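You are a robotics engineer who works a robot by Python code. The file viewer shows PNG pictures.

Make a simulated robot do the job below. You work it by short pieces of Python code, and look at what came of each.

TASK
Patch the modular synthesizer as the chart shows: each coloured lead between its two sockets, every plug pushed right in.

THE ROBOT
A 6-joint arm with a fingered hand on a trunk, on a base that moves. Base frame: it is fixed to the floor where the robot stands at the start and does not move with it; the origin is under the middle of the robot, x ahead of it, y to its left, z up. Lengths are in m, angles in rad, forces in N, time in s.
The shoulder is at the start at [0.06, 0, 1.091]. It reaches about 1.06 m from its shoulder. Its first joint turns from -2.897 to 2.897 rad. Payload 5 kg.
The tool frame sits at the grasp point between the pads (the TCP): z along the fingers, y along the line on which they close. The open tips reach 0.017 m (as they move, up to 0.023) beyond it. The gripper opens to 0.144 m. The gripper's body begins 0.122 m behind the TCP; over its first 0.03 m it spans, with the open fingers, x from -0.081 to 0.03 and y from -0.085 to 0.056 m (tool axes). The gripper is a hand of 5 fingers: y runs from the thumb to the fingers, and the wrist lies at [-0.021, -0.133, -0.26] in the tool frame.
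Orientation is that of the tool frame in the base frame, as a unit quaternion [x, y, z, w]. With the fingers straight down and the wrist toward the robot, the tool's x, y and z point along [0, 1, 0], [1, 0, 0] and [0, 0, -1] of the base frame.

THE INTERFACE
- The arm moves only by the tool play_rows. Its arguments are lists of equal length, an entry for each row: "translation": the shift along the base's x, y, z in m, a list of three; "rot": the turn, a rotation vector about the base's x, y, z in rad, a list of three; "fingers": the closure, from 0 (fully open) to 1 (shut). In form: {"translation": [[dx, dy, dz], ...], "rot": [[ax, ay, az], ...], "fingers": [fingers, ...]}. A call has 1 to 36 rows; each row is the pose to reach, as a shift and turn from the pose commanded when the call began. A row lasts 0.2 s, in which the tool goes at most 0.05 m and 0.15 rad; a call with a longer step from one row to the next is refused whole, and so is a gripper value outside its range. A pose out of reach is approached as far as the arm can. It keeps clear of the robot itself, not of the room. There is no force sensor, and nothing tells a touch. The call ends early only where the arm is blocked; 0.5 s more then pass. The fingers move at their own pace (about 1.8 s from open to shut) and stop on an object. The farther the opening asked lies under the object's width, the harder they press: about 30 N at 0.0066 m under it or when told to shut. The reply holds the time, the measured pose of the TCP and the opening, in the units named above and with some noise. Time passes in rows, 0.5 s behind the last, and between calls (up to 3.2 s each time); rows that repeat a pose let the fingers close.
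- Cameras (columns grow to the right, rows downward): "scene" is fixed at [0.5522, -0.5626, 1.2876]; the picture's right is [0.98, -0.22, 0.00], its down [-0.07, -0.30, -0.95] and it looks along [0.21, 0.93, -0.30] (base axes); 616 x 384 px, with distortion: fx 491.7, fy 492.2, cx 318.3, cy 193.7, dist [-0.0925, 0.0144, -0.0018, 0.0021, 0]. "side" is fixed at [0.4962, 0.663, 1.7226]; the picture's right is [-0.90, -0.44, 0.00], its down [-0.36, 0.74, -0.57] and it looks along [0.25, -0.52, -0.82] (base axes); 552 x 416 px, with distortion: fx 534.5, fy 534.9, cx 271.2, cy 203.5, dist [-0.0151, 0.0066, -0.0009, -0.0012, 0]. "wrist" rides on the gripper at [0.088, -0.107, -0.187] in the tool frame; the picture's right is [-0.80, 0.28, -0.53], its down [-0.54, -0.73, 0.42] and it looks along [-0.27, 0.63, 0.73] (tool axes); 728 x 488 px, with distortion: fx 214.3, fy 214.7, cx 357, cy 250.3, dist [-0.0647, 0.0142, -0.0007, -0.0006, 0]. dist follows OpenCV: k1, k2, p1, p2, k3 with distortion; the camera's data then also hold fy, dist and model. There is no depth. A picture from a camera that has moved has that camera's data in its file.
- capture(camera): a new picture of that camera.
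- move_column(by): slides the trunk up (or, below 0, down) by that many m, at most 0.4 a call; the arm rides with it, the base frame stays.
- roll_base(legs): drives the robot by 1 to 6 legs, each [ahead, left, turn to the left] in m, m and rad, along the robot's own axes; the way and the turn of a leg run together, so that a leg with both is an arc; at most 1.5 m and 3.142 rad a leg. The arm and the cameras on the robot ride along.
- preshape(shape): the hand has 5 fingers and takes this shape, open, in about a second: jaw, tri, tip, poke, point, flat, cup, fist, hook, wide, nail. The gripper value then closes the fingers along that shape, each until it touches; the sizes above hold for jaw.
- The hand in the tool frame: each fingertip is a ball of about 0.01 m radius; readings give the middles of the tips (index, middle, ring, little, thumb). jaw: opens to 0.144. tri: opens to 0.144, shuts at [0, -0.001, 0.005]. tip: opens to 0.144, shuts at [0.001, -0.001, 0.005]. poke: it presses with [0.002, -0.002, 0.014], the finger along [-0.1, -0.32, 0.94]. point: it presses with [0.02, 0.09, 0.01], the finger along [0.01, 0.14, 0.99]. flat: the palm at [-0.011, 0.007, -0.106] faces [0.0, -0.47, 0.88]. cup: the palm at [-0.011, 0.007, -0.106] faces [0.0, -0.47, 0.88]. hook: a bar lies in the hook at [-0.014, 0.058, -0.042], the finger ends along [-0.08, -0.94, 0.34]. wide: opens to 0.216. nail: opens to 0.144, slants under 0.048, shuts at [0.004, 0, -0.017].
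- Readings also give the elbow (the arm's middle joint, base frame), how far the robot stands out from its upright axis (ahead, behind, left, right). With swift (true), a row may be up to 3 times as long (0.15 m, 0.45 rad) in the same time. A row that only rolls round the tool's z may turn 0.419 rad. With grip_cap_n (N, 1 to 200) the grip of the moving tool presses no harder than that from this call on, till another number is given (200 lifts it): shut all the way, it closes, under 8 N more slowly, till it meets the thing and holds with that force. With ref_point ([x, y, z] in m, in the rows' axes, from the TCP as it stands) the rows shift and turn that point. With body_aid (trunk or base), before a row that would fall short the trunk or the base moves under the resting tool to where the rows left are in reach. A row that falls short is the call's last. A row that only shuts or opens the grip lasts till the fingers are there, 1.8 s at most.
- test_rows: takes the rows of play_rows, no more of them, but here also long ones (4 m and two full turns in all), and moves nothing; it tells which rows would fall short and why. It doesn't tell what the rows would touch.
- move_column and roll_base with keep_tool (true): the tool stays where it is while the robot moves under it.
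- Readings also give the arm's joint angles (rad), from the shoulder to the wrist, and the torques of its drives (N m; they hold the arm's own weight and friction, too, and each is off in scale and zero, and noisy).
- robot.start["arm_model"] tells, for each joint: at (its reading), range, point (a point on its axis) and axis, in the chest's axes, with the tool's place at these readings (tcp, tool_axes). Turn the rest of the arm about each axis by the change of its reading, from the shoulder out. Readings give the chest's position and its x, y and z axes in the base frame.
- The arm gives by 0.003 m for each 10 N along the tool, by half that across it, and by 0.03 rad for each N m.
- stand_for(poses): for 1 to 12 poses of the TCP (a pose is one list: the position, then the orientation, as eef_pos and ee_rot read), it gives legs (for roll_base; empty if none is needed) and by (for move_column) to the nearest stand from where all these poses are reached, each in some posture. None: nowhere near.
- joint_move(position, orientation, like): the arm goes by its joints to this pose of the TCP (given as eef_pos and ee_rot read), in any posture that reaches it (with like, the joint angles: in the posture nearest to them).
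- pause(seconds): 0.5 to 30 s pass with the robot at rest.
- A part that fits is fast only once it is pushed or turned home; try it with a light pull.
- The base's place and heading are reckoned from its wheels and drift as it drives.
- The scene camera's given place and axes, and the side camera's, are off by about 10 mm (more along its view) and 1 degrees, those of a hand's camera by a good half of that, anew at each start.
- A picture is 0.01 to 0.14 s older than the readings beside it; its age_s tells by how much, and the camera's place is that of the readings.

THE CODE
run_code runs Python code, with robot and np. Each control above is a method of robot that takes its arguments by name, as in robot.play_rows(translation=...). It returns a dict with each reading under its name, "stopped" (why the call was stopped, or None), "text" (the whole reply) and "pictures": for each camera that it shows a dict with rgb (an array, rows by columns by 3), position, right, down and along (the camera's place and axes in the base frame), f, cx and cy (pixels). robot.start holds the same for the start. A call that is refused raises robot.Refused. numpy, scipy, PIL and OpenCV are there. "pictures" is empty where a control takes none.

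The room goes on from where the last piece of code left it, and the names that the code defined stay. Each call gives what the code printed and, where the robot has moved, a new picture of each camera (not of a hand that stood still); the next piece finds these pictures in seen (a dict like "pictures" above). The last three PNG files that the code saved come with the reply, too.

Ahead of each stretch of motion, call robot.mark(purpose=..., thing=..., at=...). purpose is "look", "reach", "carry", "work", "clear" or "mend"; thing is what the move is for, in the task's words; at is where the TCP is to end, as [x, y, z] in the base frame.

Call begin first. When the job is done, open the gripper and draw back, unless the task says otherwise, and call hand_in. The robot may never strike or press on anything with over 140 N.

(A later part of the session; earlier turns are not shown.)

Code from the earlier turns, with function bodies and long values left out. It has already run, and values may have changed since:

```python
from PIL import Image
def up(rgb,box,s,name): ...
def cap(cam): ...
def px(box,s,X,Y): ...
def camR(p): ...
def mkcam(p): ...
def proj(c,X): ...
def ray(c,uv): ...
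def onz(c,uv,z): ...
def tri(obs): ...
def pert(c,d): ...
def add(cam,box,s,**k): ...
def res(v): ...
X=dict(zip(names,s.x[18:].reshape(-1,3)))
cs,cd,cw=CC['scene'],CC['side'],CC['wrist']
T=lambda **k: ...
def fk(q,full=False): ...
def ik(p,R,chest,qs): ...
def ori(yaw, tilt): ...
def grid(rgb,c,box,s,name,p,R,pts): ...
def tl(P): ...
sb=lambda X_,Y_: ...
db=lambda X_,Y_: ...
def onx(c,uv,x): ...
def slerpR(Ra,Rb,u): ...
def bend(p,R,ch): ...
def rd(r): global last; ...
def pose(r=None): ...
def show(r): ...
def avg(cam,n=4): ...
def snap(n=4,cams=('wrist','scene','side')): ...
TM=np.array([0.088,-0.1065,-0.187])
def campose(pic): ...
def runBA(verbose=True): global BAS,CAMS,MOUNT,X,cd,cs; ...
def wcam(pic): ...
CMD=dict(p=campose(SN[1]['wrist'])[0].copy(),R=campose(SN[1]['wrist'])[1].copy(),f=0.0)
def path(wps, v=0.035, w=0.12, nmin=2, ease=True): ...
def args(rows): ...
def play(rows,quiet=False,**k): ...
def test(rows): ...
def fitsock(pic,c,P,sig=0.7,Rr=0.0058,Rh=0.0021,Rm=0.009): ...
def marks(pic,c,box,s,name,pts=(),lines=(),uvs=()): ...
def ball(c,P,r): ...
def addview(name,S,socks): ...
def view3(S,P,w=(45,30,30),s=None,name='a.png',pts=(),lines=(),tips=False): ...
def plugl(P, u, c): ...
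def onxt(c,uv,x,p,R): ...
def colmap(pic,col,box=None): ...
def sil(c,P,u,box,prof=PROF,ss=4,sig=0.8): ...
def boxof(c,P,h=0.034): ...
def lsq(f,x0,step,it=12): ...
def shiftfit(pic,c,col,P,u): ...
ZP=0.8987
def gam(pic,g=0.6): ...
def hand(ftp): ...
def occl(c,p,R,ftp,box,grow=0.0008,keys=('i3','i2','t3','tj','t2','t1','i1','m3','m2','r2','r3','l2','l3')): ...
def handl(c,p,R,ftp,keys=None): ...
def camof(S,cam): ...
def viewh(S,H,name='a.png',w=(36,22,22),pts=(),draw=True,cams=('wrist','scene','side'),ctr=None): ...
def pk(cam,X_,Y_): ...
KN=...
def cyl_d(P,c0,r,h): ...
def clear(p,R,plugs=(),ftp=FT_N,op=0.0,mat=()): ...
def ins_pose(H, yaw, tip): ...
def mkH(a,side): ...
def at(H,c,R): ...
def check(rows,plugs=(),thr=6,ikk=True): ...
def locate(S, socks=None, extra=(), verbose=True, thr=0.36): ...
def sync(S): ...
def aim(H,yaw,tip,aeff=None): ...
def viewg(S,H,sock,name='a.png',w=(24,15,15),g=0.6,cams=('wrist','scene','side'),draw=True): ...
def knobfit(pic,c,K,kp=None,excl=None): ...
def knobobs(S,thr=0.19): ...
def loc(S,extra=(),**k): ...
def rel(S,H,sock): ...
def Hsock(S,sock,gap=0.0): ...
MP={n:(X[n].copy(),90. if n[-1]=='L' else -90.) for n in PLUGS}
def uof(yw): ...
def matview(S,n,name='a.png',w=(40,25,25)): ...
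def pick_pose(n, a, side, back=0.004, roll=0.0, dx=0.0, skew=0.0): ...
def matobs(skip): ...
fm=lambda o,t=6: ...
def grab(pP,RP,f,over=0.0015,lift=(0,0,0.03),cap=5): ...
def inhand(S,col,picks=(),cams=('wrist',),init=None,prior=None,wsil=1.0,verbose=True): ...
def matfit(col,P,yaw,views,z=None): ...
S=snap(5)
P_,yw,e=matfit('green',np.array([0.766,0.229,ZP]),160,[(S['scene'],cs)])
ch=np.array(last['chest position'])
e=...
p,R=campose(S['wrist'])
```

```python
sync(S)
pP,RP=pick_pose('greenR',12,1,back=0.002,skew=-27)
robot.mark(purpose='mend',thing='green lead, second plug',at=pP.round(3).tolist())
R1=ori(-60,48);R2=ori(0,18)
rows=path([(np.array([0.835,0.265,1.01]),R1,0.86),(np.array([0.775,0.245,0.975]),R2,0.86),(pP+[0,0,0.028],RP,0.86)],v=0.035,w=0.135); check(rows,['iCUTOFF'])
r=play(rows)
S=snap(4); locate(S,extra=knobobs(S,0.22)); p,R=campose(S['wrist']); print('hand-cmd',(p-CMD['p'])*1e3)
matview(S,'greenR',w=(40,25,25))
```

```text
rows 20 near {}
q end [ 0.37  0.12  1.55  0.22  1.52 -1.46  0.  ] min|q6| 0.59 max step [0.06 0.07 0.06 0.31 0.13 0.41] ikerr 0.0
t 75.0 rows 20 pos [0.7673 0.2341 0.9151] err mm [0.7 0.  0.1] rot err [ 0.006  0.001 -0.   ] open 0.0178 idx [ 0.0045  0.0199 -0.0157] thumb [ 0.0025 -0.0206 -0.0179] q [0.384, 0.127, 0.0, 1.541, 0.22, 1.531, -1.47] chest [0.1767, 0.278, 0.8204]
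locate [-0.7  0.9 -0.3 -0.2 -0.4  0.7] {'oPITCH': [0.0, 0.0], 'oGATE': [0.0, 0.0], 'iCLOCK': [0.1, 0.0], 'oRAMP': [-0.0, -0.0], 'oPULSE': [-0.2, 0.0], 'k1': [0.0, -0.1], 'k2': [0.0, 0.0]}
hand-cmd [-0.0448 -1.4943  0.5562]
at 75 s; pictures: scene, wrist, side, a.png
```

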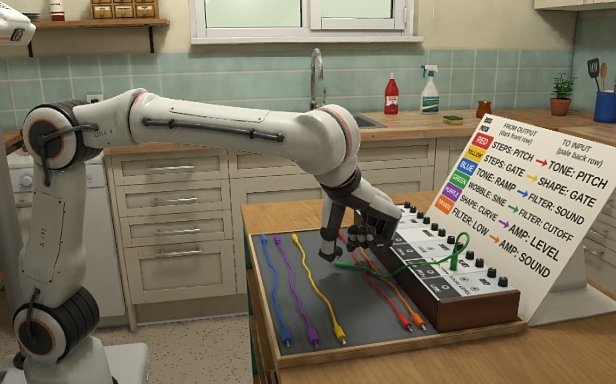

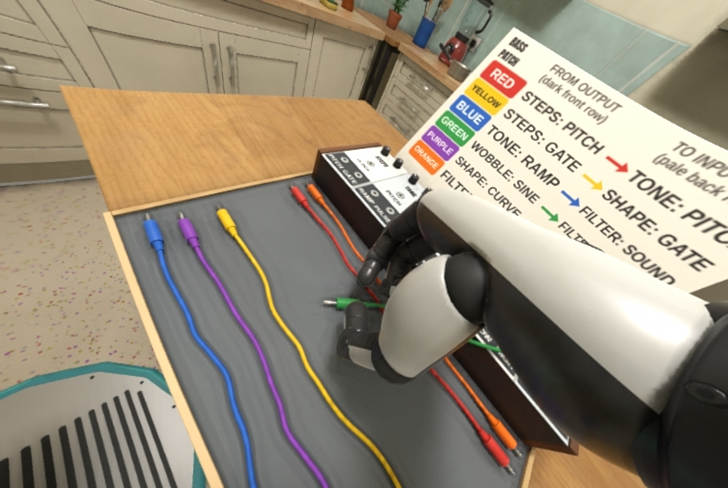

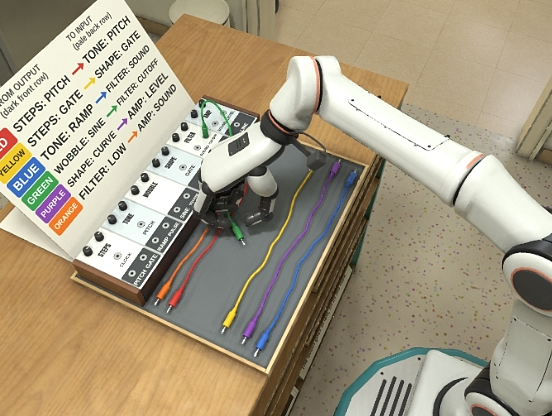

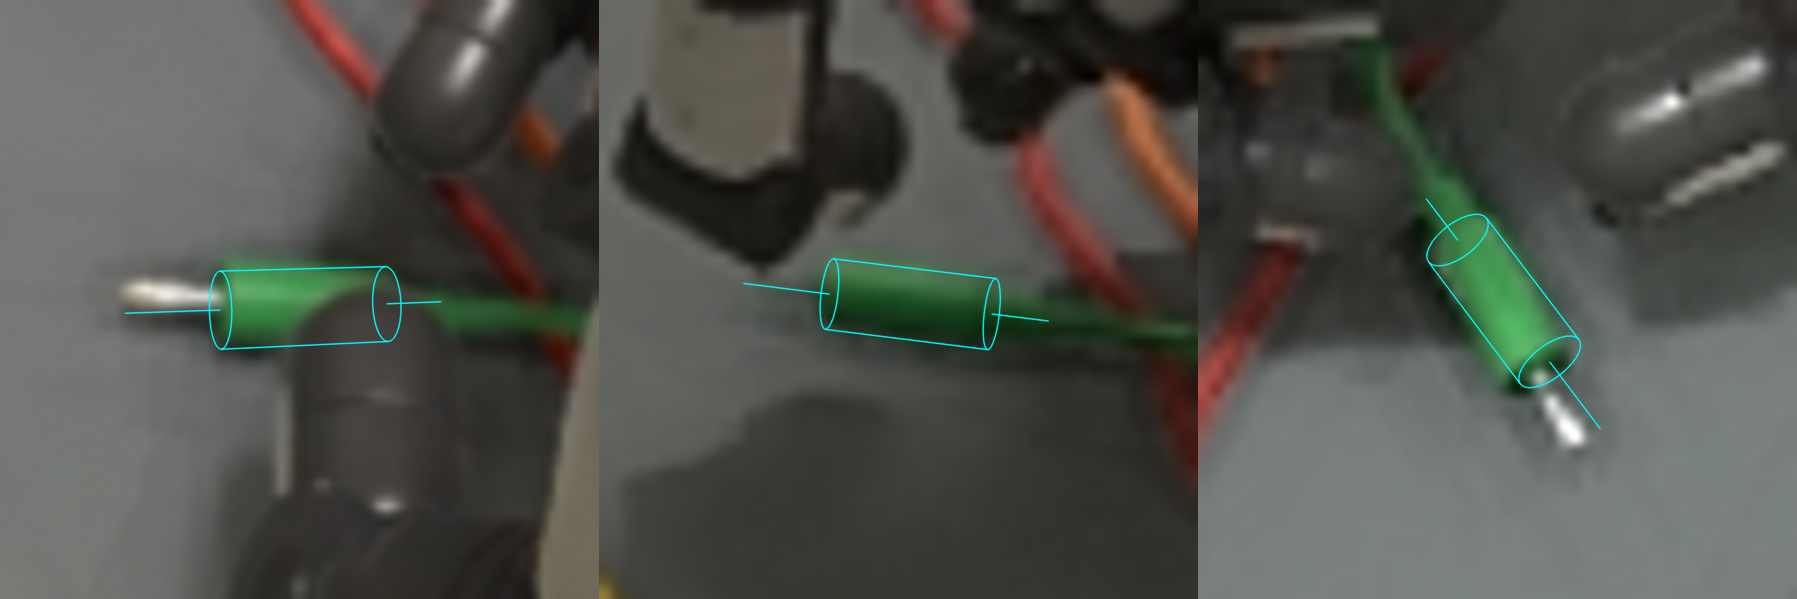

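```python
P_,yw,e=matfit('green',MP['greenR'][0],146,[(S['side'],cd),(S['scene'],cs)]); print(P_,yw,e); MP['greenR']=(P_,yw)
sync(S)
sk=33-(yw-90)
pP,RP=pick_pose('greenR',12,1,back=0.002,skew=sk); print(sk,fm(clear(pP,RP,op=0.012),12))
rows=grab(pP,RP,0.86,over=0.0005,lift=(0,0,0.024))
S=snap(2,('wrist','side')); H0=inhand(S,'green',cams=('wrist','side'),init=mkH(12,1),prior=np.array([.004,.002,.003,.2,.4])); viewg(S,H0,'oSINE',w=(32,18,18),name='b.png',draw=False)
```

```text
[0.7651 0.2354 0.8987] 143.37216380563345 0.10943240127074144
-20.37216380563345 {'mat': (1.2, 'i3'), 'case': (2.7, 'l1')}
t 76.5 rows 6 pos [0.7673 0.2353 0.8876] err mm [0.2 1.  1.1] rot err [-0.001  0.005  0.006] open 0.0178 idx [ 0.0045  0.0199 -0.0157] thumb [ 0.0025 -0.0206 -0.0179] q [0.375, 0.129, 0.0, 1.604, 0.25, 1.457, -1.475] chest [0.1768, 0.278, 0.8203]
 torques [0.19, -23.5, -0.29, -16.93, 2.22, 0.38, 0.19]
t 77.6 rows 1 pos [0.7673 0.2353 0.8878] err mm [0.2 1.  1.3] rot err [-0.001  0.005  0.006] open 0.0058 idx [ 0.0051  0.0118 -0.0156] thumb [ 0.0022 -0.0142 -0.0175] q [0.375, 0.127, 0.0, 1.606, 0.25, 1.457, -1.475] chest [0.1768, 0.278, 0.8203]
centre [ 3.  -1.1 -9.7] a 15.7 b -6.1 tip [28.9 -3.9 -2.4] pick res []
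at 78 s; pictures: scene, wrist, side, b.png
```

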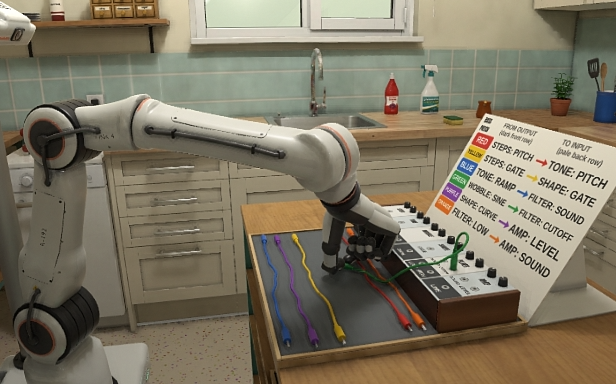

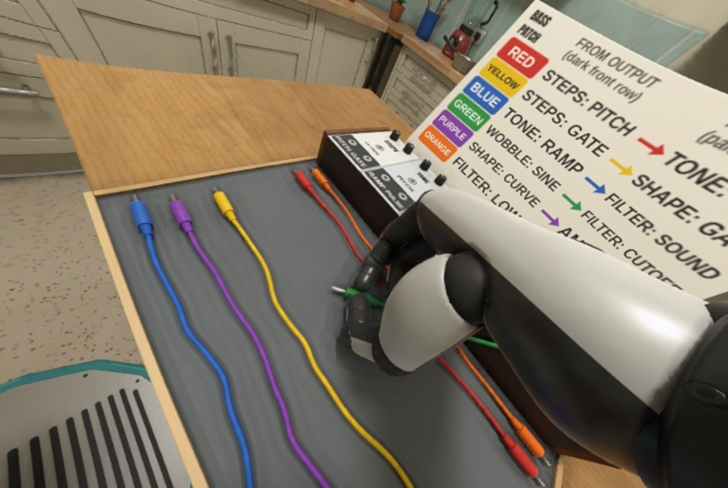

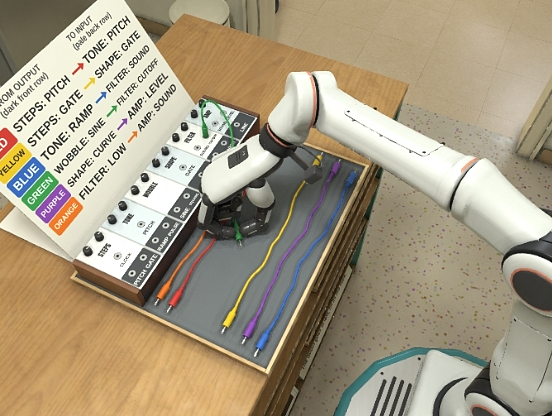

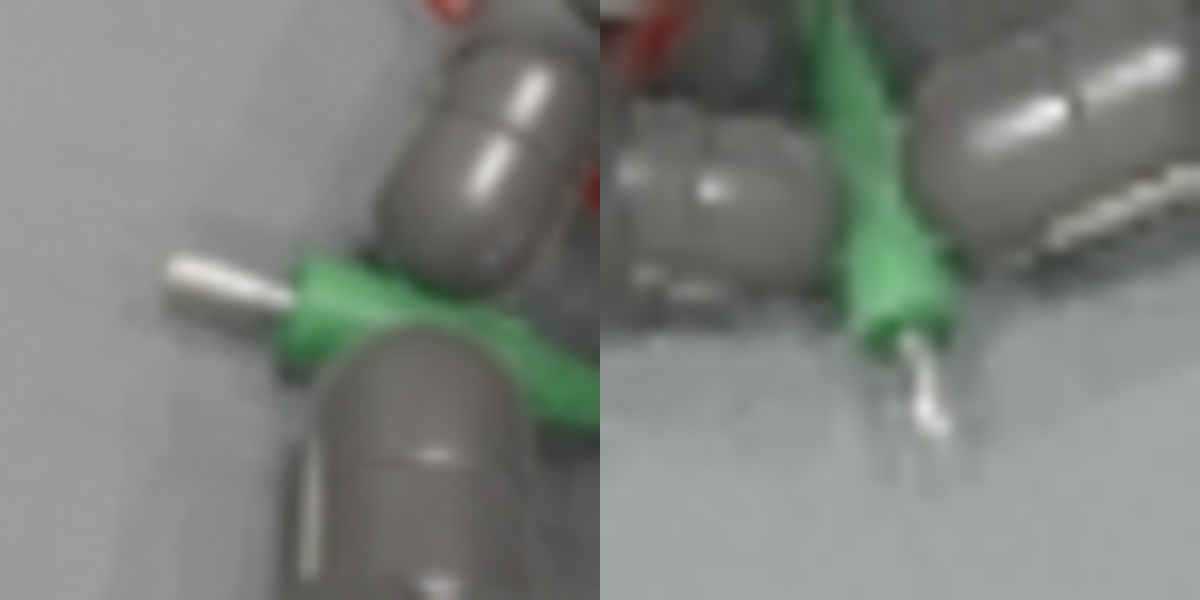

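```python
robot.mark(purpose='carry',thing='green lead, second plug to WOBBLE: SINE',at=(X['oSINE']+[0,0,0.02]).round(3).tolist())
p=CMD['p'].copy()
rows=[(p,CMD['R'],1.0),(p+[0,0,0.001],CMD['R'],1.0)]+[(p+np.array([-0.004*k*k,0,0.03*k]),CMD['R'],1.0) for k in (0.12,0.35,0.65,1.0)]
r=play(rows,grip_cap_n=15)
S=snap(4); locate(S,extra=knobobs(S,0.22))
H=inhand(S,'green',cams=('wrist','side'),init=H0); viewg(S,H,'oSINE',w=(32,18,18))
```

```text
t 79.7 rows 6 pos [0.7642 0.2341 0.9165] err mm [ 1.1 -0.2  0. ] rot err [-0.002  0.003  0.004] open 0.0028 idx [ 0.0042  0.0107 -0.0163] thumb [ 0.0023 -0.0122 -0.0182] q [0.379, 0.117, 0.0, 1.545, 0.209, 1.527, -1.459] chest [0.1768, 0.278, 0.8203]
locate [-0.6  1.4 -0.4 -1.   0.5  2. ] {'oPITCH': [0.0, 0.0], 'oGATE': [0.0, 0.0], 'iCLOCK': [0.0, 0.0], 'oRAMP': [-0.0, -0.1], 'oPULSE': [-0.1, -0.0], 'k1': [-0.0, -0.1], 'k2': [-0.0, -0.0]}
centre [ 3.4 -0.6 -9.6] a 10.1 b -4.6 tip [29.9 -2.7 -4.9] pick res []
at 80 s; pictures: scene, wrist, side, a.png
```

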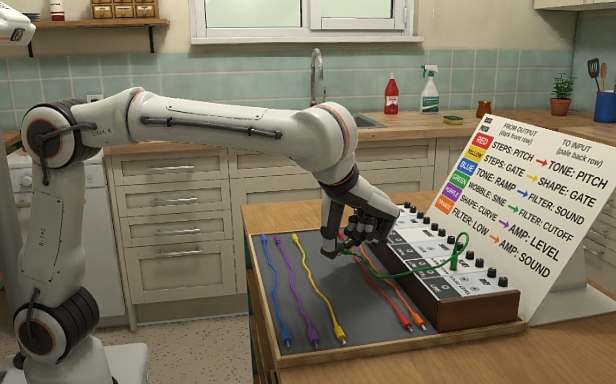

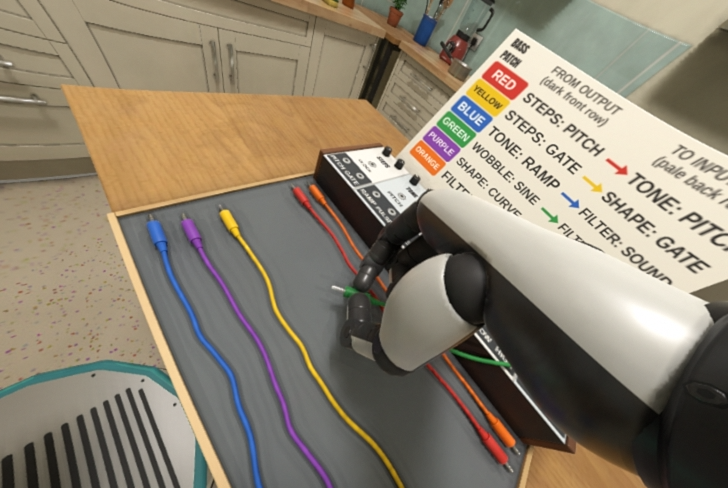

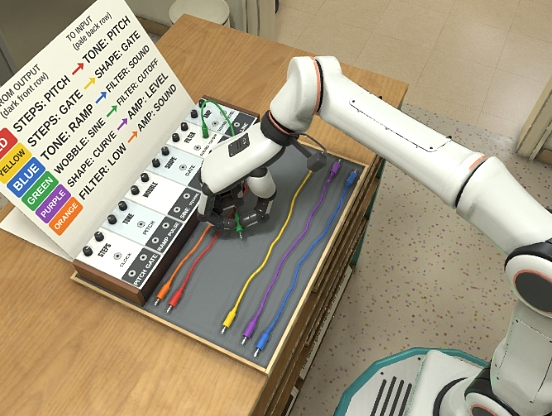

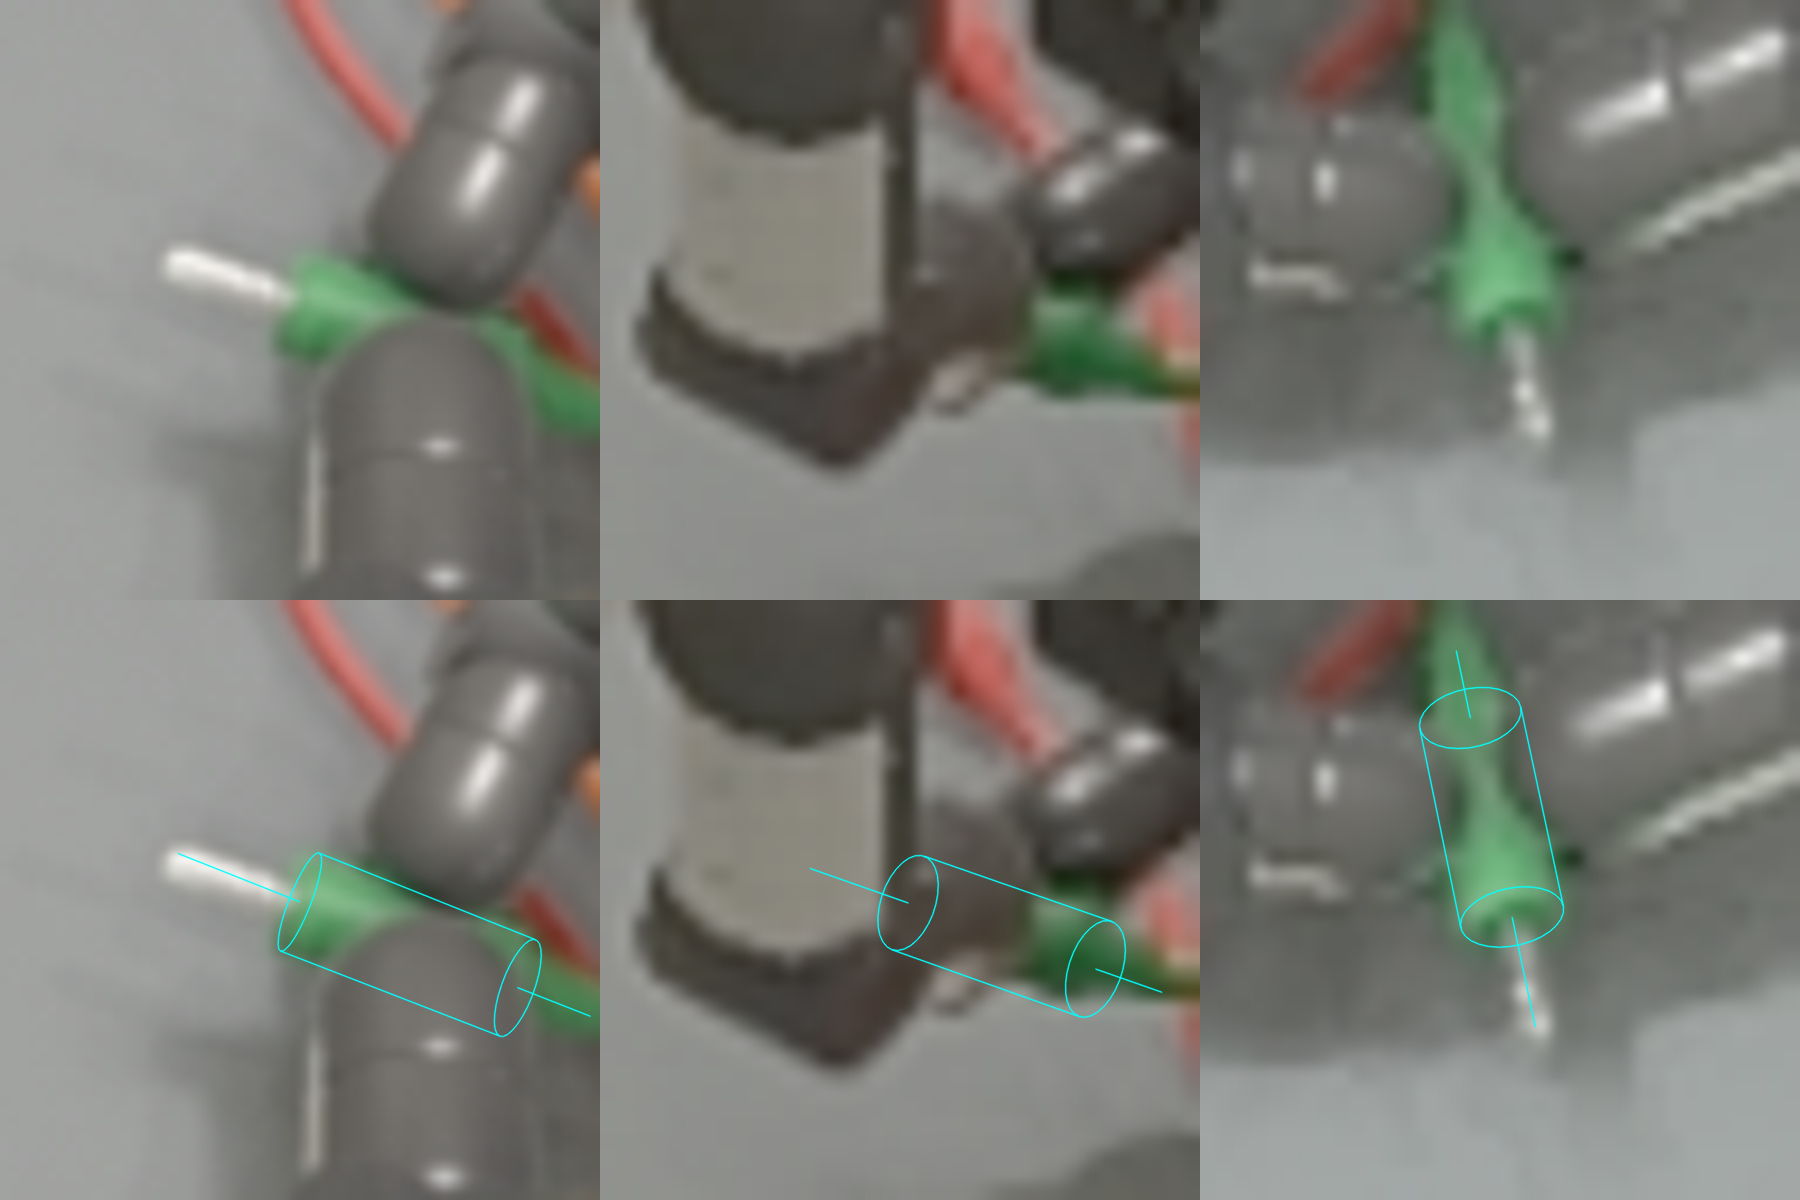

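```python
picks=[('wrist',.027,pk('wrist',163,261),.35),('side',.027,pk('side',1541,440),.4),('side',.013,pk('side',1511,322),.5),('wrist',.013,pk('wrist',295,301),.6)]
H=inhand(S,'green',picks,cams=('wrist','side','scene'),init=H,wsil=0.3)
for ae in (14,17,20):
  for yaw in (-10,0,15,30):
    p,R=aim(H,yaw,X['oSINE']-[0,0,0.009],ae); q,e=ik(p,R,ch,[0,0,0,1.8,-1,0.5,0]); print(ae,yaw,fm(clear(p,R,['iCUTOFF'],op=0.006,mat=matobs('greenR')),20),q.round(2),(p+R@TM).round(3))
```

```text
centre [ 4.2 -0.9 -9.7] a 14.3 b -4.8 tip [30.2 -3.1 -3.1] pick res [[0.3, -0.1], [-0.1, 0.0], [0.3, 0.2], [-0.5, 0.3]]
14 -10 {'mat': (-4.5, 'cam'), 'case': (9.2, 't3'), 'knob': (10.6, 'i1')} [-0.42  0.45  0.    1.44 -2.    1.75 -0.02] [0.804 0.469 0.912]
14 0 {'mat': (-4.5, 'cam'), 'case': (9.2, 't3'), 'knob': (15.7, 'i1')} [-0.42  0.31  0.    1.63 -1.97  1.53  0.11] [0.769 0.455 0.912]
14 15 {'mat': (-4.5, 'cam'), 'case': (9.2, 't3'), 'yellowL': (9.8, 'cam')} [-0.38  0.13  0.    1.87 -2.    1.19  0.3 ] [0.722 0.422 0.912]
14 30 {'mat': (-4.5, 'cam'), 'case': (9.2, 't3'), 'yellowL': (-5.8, 'cam'), 'purpleL': (-15.5, 'cam'), 'blueL': (4.2, 'cam')} [-0.29 -0.04  0.    2.05 -2.11  0.82  0.53] [0.686 0.378 0.912]
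17 -10 {'mat': (6.5, 'cam'), 'case': (9.6, 't3'), 'knob': (12.7, 'i1')} [-0.41  0.43  0.    1.44 -1.95  1.72 -0.  ] [0.803 0.47  0.922]
17 0 {'mat': (6.5, 'cam'), 'case': (9.6, 't3'), 'knob': (16.8, 'i1')} [-0.41  0.29  0.    1.62 -1.92  1.49  0.12] [0.768 0.455 0.922]
17 15 {'mat': (6.5, 'cam'), 'case': (9.6, 't3'), 'yellowL': (14.4, 'cam')} [-0.37  0.11  0.    1.86 -1.93  1.14  0.29] [0.721 0.422 0.922]
17 30 {'mat': (6.5, 'cam'), 'case': (9.6, 't3'), 'yellowL': (2.7, 'cam'), 'purpleL': (-4.4, 'cam'), 'blueL': (8.6, 'cam')} [-0.28 -0.05  0.    2.03 -2.02  0.76  0.5 ] [0.685 0.378 0.922]
20 -10 {'mat': (17.6, 'cam'), 'case': (9.9, 't3'), 'knob': (14.8, 'i1')} [-0.41  0.41  0.    1.44 -1.89  1.68  0.01] [0.802 0.47  0.933]
20 0 {'mat': (17.6, 'cam'), 'case': (9.9, 't3'), 'knob': (18.1, 'i1')} [-0.4   0.28  0.    1.62 -1.86  1.45  0.13] [0.767 0.455 0.933]
20 15 {'mat': (17.6, 'cam'), 'case': (9.9, 't3')} [-0.36  0.1   0.    1.84 -1.86  1.1   0.28] [0.721 0.421 0.933]
20 30 {'mat': (17.6, 'cam'), 'case': (9.9, 't3'), 'yellowL': (11.8, 'cam'), 'purpleL': (6.7, 'cam'), 'blueL': (15.9, 'cam')} [-0.26 -0.05  0.    2.01 -1.92  0.71  0.46] [0.684 0.377 0.933]
at 80 s; pictures: none, as the robot has not moved
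```

```python
sync(S)
pE,RE=aim(H,0,X['oSINE']+[0,0,0.010],19)
R1=ori(22,-15);R2=ori(8,-52)
rows=path([(at(H,[0.775,0.24,0.975],R1),R1,1),(at(H,[0.835,0.255,1.01],R2),R2,1),(pE+[-0.004,0,0.012],RE,1),(pE,RE,1)],v=[0.022,0.03,0.02,0.01],w=0.12)
check(rows,['iCUTOFF'])
r=play(rows)
S=snap(6,('wrist','scene')); locate(S,extra=knobobs(S,0.27))
H1=inhand(S,'green',cams=('wrist','scene'),init=H,prior=np.array([.002,.001,.002,.2,.1])); rel(S,H1,'oSINE'); viewg(S,H1,'oSINE',w=(26,16,16))
```

```text
rows 17 near {}
q end [-0.4   0.27  1.59 -1.87  1.47  0.08  0.  ] min|q6| 1.02 max step [0.08 0.07 0.03 0.21 0.11 0.16] ikerr 0.0
t 83.8 rows 17 pos [0.8727 0.2501 0.9779] err mm [ 1.3  0.7 -1.4] rot err [-0.001 -0.002 -0.005] open 0.0027 idx [ 0.0042  0.0107 -0.0163] thumb [ 0.0023 -0.0122 -0.0182] q [-0.396, 0.271, 0.0, 1.588, -1.871, 1.477, 0.086] chest [0.1769, 0.2786, 0.8203]
locate [ 0.7  0.1 -0.6 -1.5  0.8  2.9] {'k0': [-0.1, -0.1], 'k1': [-0.1, 0.1], 'k2': [-0.1, -0.1], 'k3': [0.3, 0.2], 'k4': [0.6, 0.4], 'k5': [0.2, -0.1], 'k6': [-0.3, -0.2], 'k7': [-0.3, -0.2]}
centre [ 3.2 -1.1 -9.4] a 12.1 b -5.7 tip [29.5 -3.8 -3.7] pick res []
tip-socket [-0.62  0.78  9.57] lean deg [-0.7  6.8] hand-cmd [-0.   0.5 -1.3]
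at 84 s; pictures: scene, wrist, side, a.png
```

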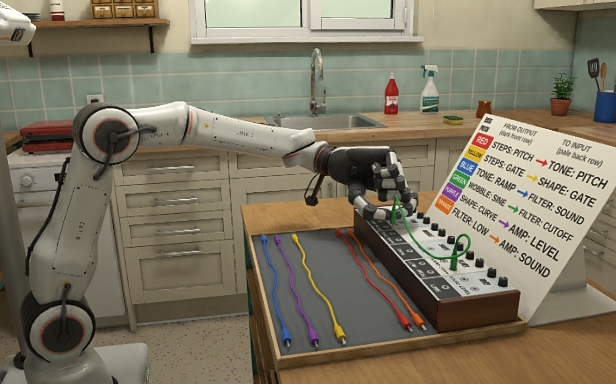

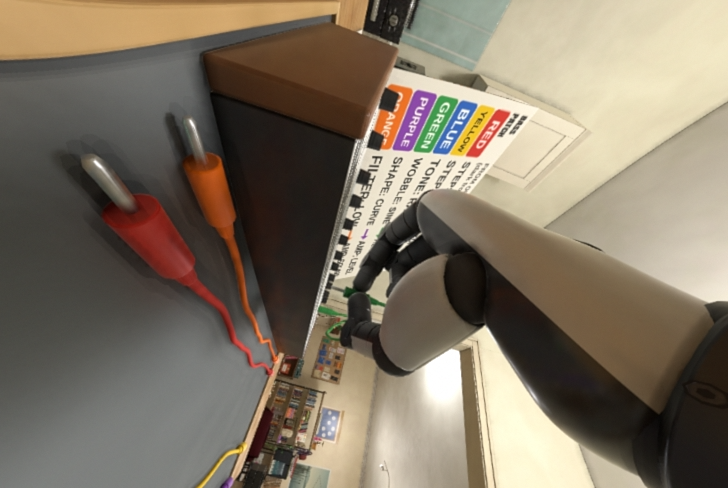

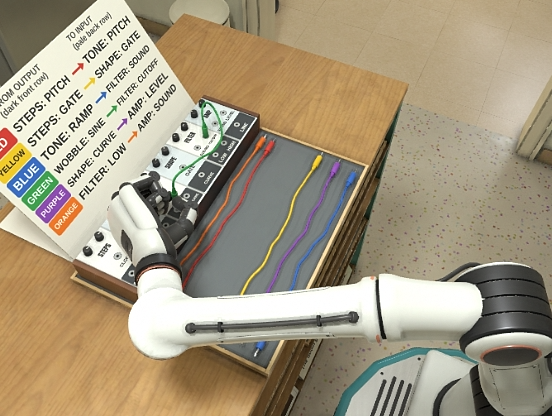

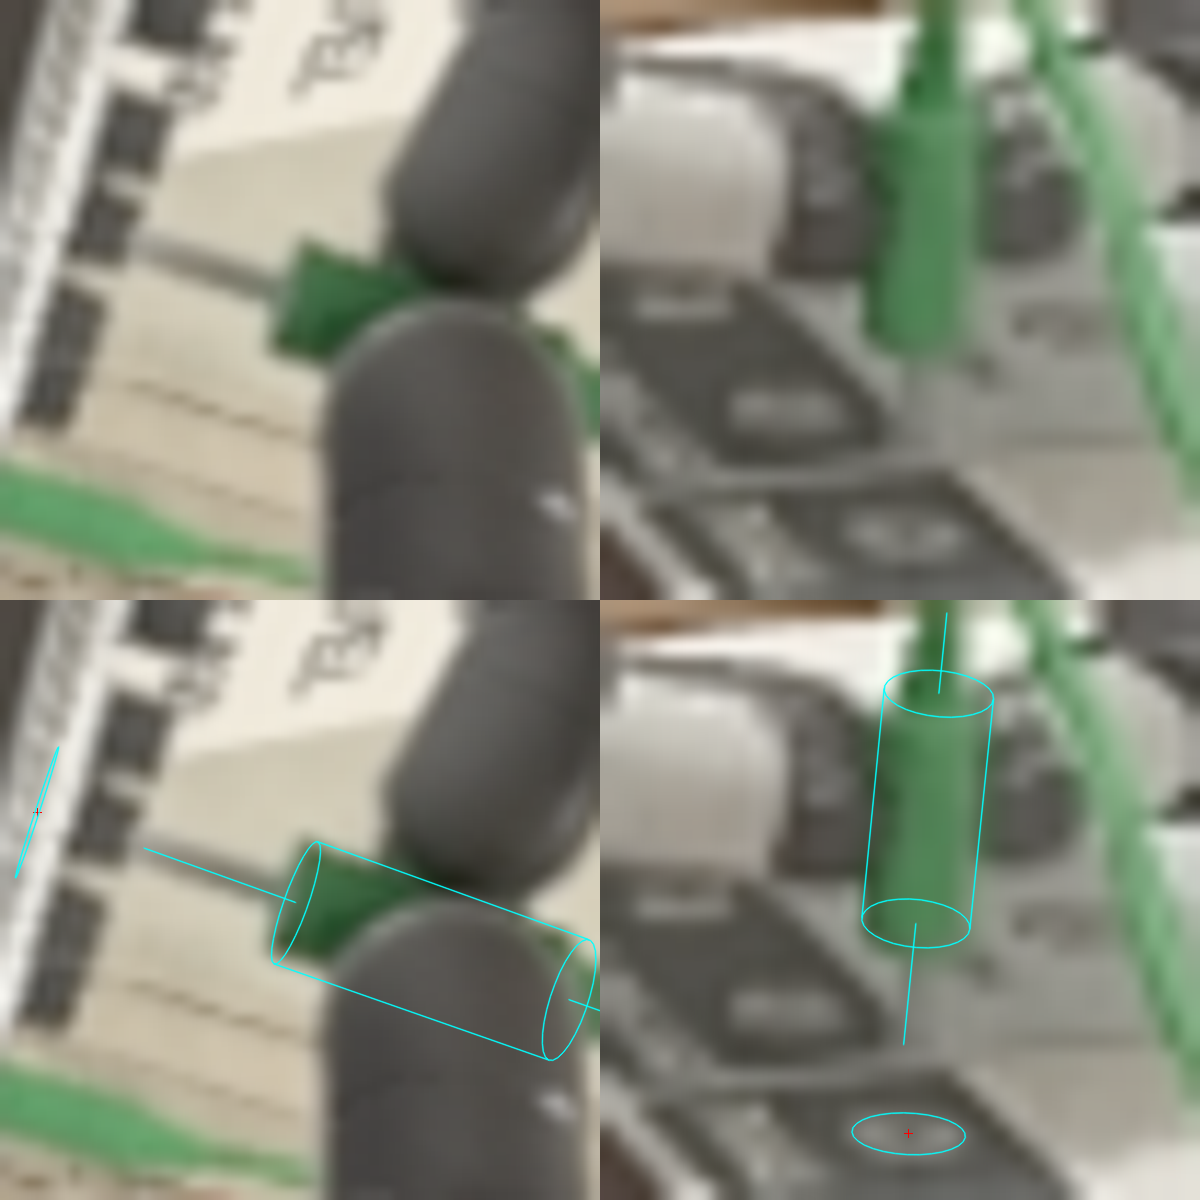

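```python
picks=[('wrist',.027,pk('wrist',134,241),.3),('wrist',.013,pk('wrist',291,299),.5),('scene',.013,pk('scene',914,335),.4),('scene',-.013,pk('scene',932,105),.5)]
H1=inhand(S,'green',picks,cams=('wrist','scene'),init=H1,wsil=0.3,prior=np.array([.002,.001,.002,.1,.05])); e=rel(S,H1,'oSINE')
def enter_rows(H,sock,depth=0.005,R=None,up=0.5):
    R=CMD['R'] if R is None else R; P,u=H; w=R@u; base=X[sock]-R@(P+u*.027); lat=np.r_[w[:2],0]*0.027
    h0=CMD['p'][2]-base[2]; hs=[h for h in (0.008,0.004) if h<h0-0.002]
    rows=[(base+[0,0,h],R,1) for h in hs]+[(base+[0,0,0.0015],R,1),(base+[0,0,-0.0005],R,1),(base+[0,0,-0.0025],R,1),(base+lat*up+[0,0,-depth],R,1)]
    return rows,base+lat
robot.mark(purpose='work',thing='green plug into WOBBLE: SINE',at=(X['oSINE']+[0,0,0.014]).round(3).tolist())
sync(S); rows,upr=enter_rows(H1,'oSINE'); check(rows,ikk=False)
r=play(rows); print(r['joint torques'])
S=snap(4,('wrist','scene')); viewg(S,H1,'oSINE',w=(26,16,16))
```

```text
centre [ 4.  -1.3 -9.3] a 12.4 b -5.0 tip [30.3 -3.6 -3.5] pick res [[0.1, 0.1], [-0.4, -0.1], [0.1, -0.3], [0.1, -0.3]]
tip-socket [-0.37  0.83  8.74] lean deg [0.  6.4] hand-cmd [-0.   0.5 -1.3]
rows 5 near {}
t 85.1 rows 5 pos [0.8717 0.2498 0.9672] err mm [-0.1 -0.8  2.9] rot err [ 0.003 -0.001 -0.005] open 0.0027 idx [ 0.0042  0.0107 -0.0163] thumb [ 0.0023 -0.0122 -0.0182] q [-0.398, 0.279, 0.0, 1.607, -1.88, 1.473, 0.117] chest [0.1769, 0.2786, 0.8204]
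[-0.48, -25.96, -0.7, -16.67, -2.75, -0.29, 0.42]
at 85 s; pictures: scene, wrist, side, a.png
```

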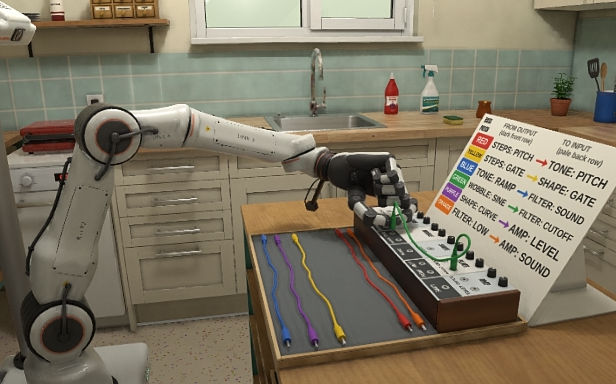

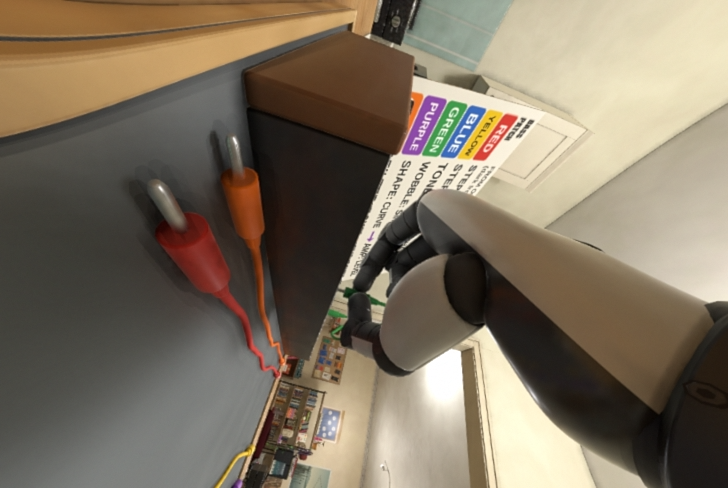

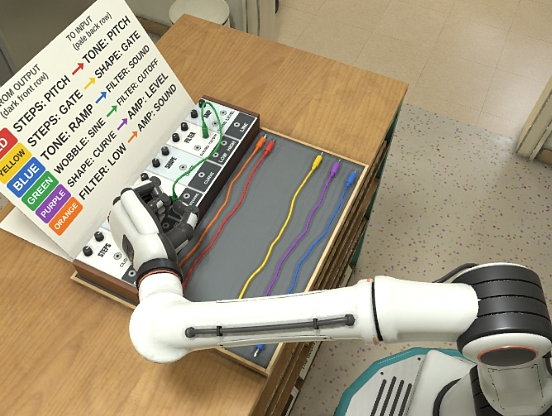

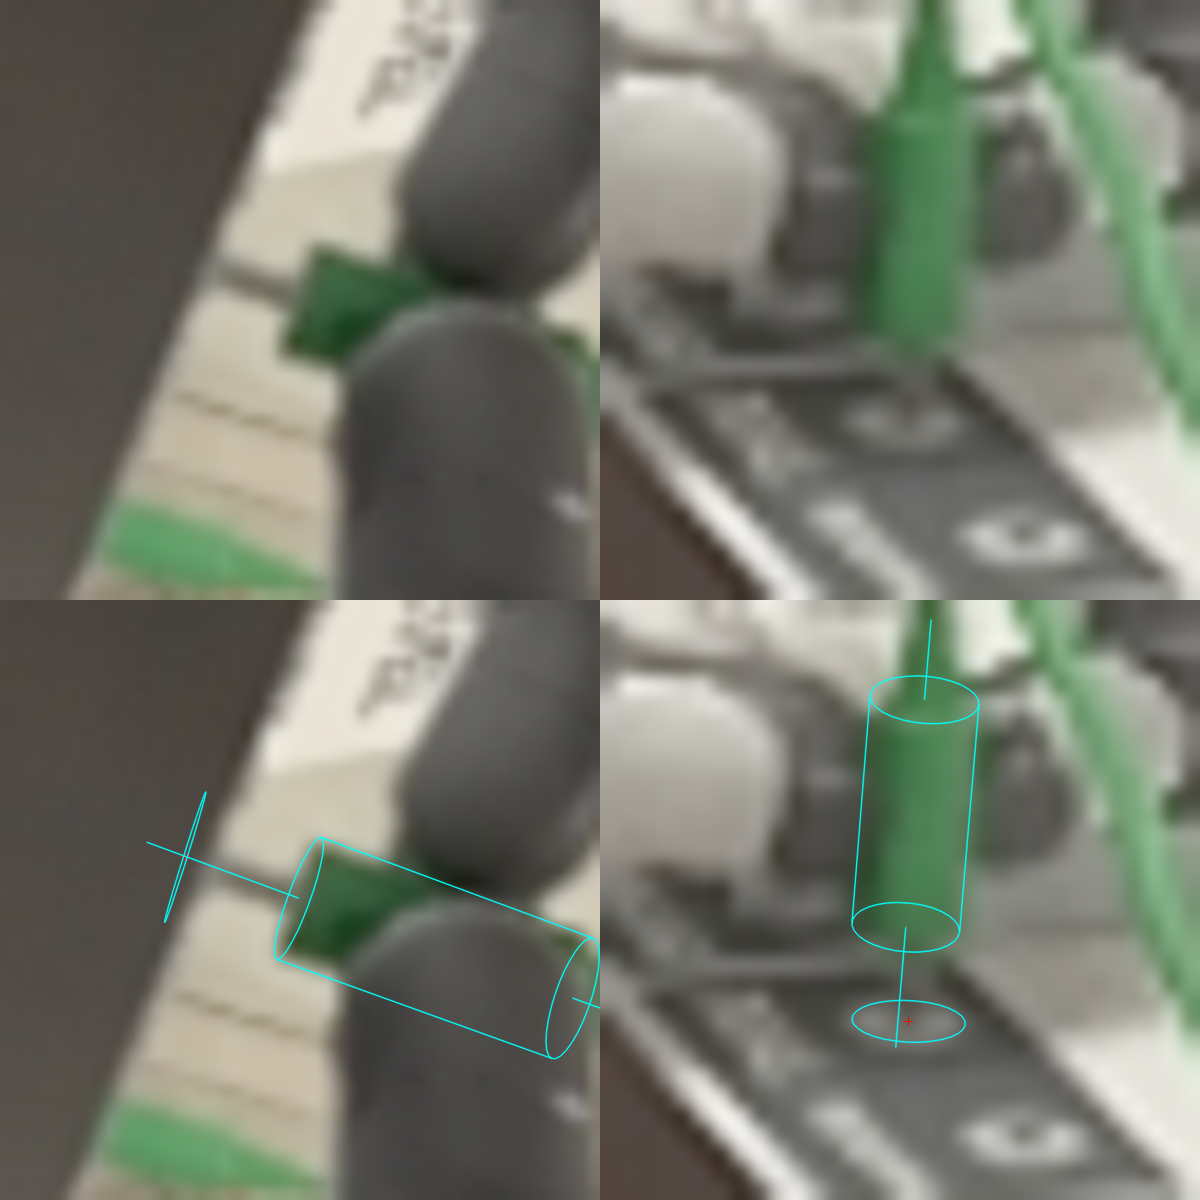

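```python
print(CMD, upr, H1)
print(pose())
```

```text
{'p': array([0.8718, 0.2506, 0.9643]), 'R': array([[ 0.0826,  0.9962,  0.027 ],
       [ 0.3237, -0.0012, -0.9462],
       [-0.9426,  0.0869, -0.3225]]), 'f': 1} [0.8718 0.2521 0.9693] (array([ 0.004 , -0.0013, -0.0093]), array([ 0.9728, -0.0864,  0.2147]))
(array([0.8717, 0.2498, 0.9672]), array([[ 0.0854,  0.9961,  0.0224],
       [ 0.3256, -0.0066, -0.9455],
       [-0.9416,  0.0881, -0.3249]]))
at 85 s; pictures: none, as the robot has not moved
```

```python
print(MP); print(X); print(KN)
S=snap(4)
for c in ('wrist','scene','side'):
    Image.fromarray(np.clip(S[c]['rgb'],0,255).astype(np.uint8)).resize((S[c]['rgb'].shape[1]*2,S[c]['rgb'].shape[0]*2),Image.BICUBIC).save(c+'.png')
```

```text
{'orangeL': (array([0.8244, 0.3929, 0.8987]), 90.0), 'orangeR': (array([0.8251, 0.0256, 0.8987]), -90.0), 'redL': (array([0.7985, 0.3947, 0.8987]), 90.0), 'redR': (array([0.8032, 0.028 , 0.8987]), -90.0), 'greenR': (array([0.7651, 0.2354, 0.8987]), 143.37216380563345), 'yellowL': (array([0.7002, 0.3871, 0.8987]), 90.0), 'yellowR': (array([0.701 , 0.0199, 0.8987]), -90.0), 'purpleL': (array([0.6638, 0.3878, 0.8987]), 90.0), 'purpleR': (array([0.6641, 0.0184, 0.8987]), -90.0), 'blueL': (array([0.6349, 0.3971, 0.8987]), 90.0), 'blueR': (array([0.6257, 0.0286, 0.8987]), -90.0)}
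{'oPITCH': array([0.8699, 0.4021, 0.9417]), 'oGATE': array([0.8702, 0.3691, 0.9416]), 'iCLOCK': array([0.9102, 0.3858, 0.9417]), 'oRAMP': array([0.8704, 0.3323, 0.9417]), 'oPULSE': array([0.8704, 0.2992, 0.9416]), 'iPITCH': array([0.9103, 0.3159, 0.9417]), 'oSINE': array([0.8706, 0.2622, 0.9416]), 'oSQUARE': array([0.8706, 0.2293, 0.9416]), 'oCURVE': array([0.8709, 0.1759, 0.9417]), 'iGATE': array([0.911 , 0.176 , 0.9417]), 'oLOW': array([0.8709, 0.1225, 0.9416]), 'oHIGH': array([0.8711, 0.0896, 0.9417]), 'iFSOUND': array([0.911 , 0.1227, 0.9417]), 'iCUTOFF': array([0.9113, 0.0897, 0.9416]), 'oLINE': array([0.8713, 0.0362, 0.9417]), 'iASOUND': array([0.9114, 0.0528, 0.9417]), 'iLEVEL': array([0.9114, 0.0198, 0.9417]), 'trayL': array([0.605 , 0.439 , 0.8955]), 'trayR': array([ 0.6063, -0.0199,  0.895 ]), 'orangeL': array([0.8244, 0.3929, 0.8986]), 'redL': array([0.7985, 0.3947, 0.8986]), 'greenL': array([0.758 , 0.3979, 0.8984]), 'yellowL': array([0.7002, 0.3871, 0.8988]), 'purpleL': array([0.6638, 0.3878, 0.8985]), 'blueL': array([0.6349, 0.3971, 0.8989]), 'orangeR': array([0.8251, 0.0256, 0.8986]), 'redR': array([0.8032, 0.028 , 0.8987]), 'greenR': array([0.7603, 0.0295, 0.8991]), 'yellowR': array([0.701 , 0.0199, 0.8991]), 'purpleR': array([0.6641, 0.0184, 0.8986]), 'blueR': array([0.6257, 0.0286, 0.8985]), 'chartTL': array([1.1386, 0.4093, 1.1438]), 'arrR': array([1.1088, 0.1478, 1.0936]), 'arrO': array([1.0296, 0.1475, 0.9553]), 'arrB': array([1.0769, 0.1476, 1.0381])}
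[array([0.9581, 0.4022, 0.9411]), array([0.9582, 0.3702, 0.9413]), array([0.9584, 0.3321, 0.941 ]), array([0.9585, 0.3001, 0.941 ]), array([0.9583, 0.2623, 0.9413]), array([0.9591, 0.2301, 0.9408]), array([0.9591, 0.1922, 0.9407]), array([0.9589, 0.1602, 0.9407]), array([0.9592, 0.1222, 0.9406]), array([0.9593, 0.0903, 0.9409]), array([0.9593, 0.0524, 0.9407]), array([0.9593, 0.0201, 0.9407])]
at 85 s; pictures: wrist.png, scene.png, side.png
```

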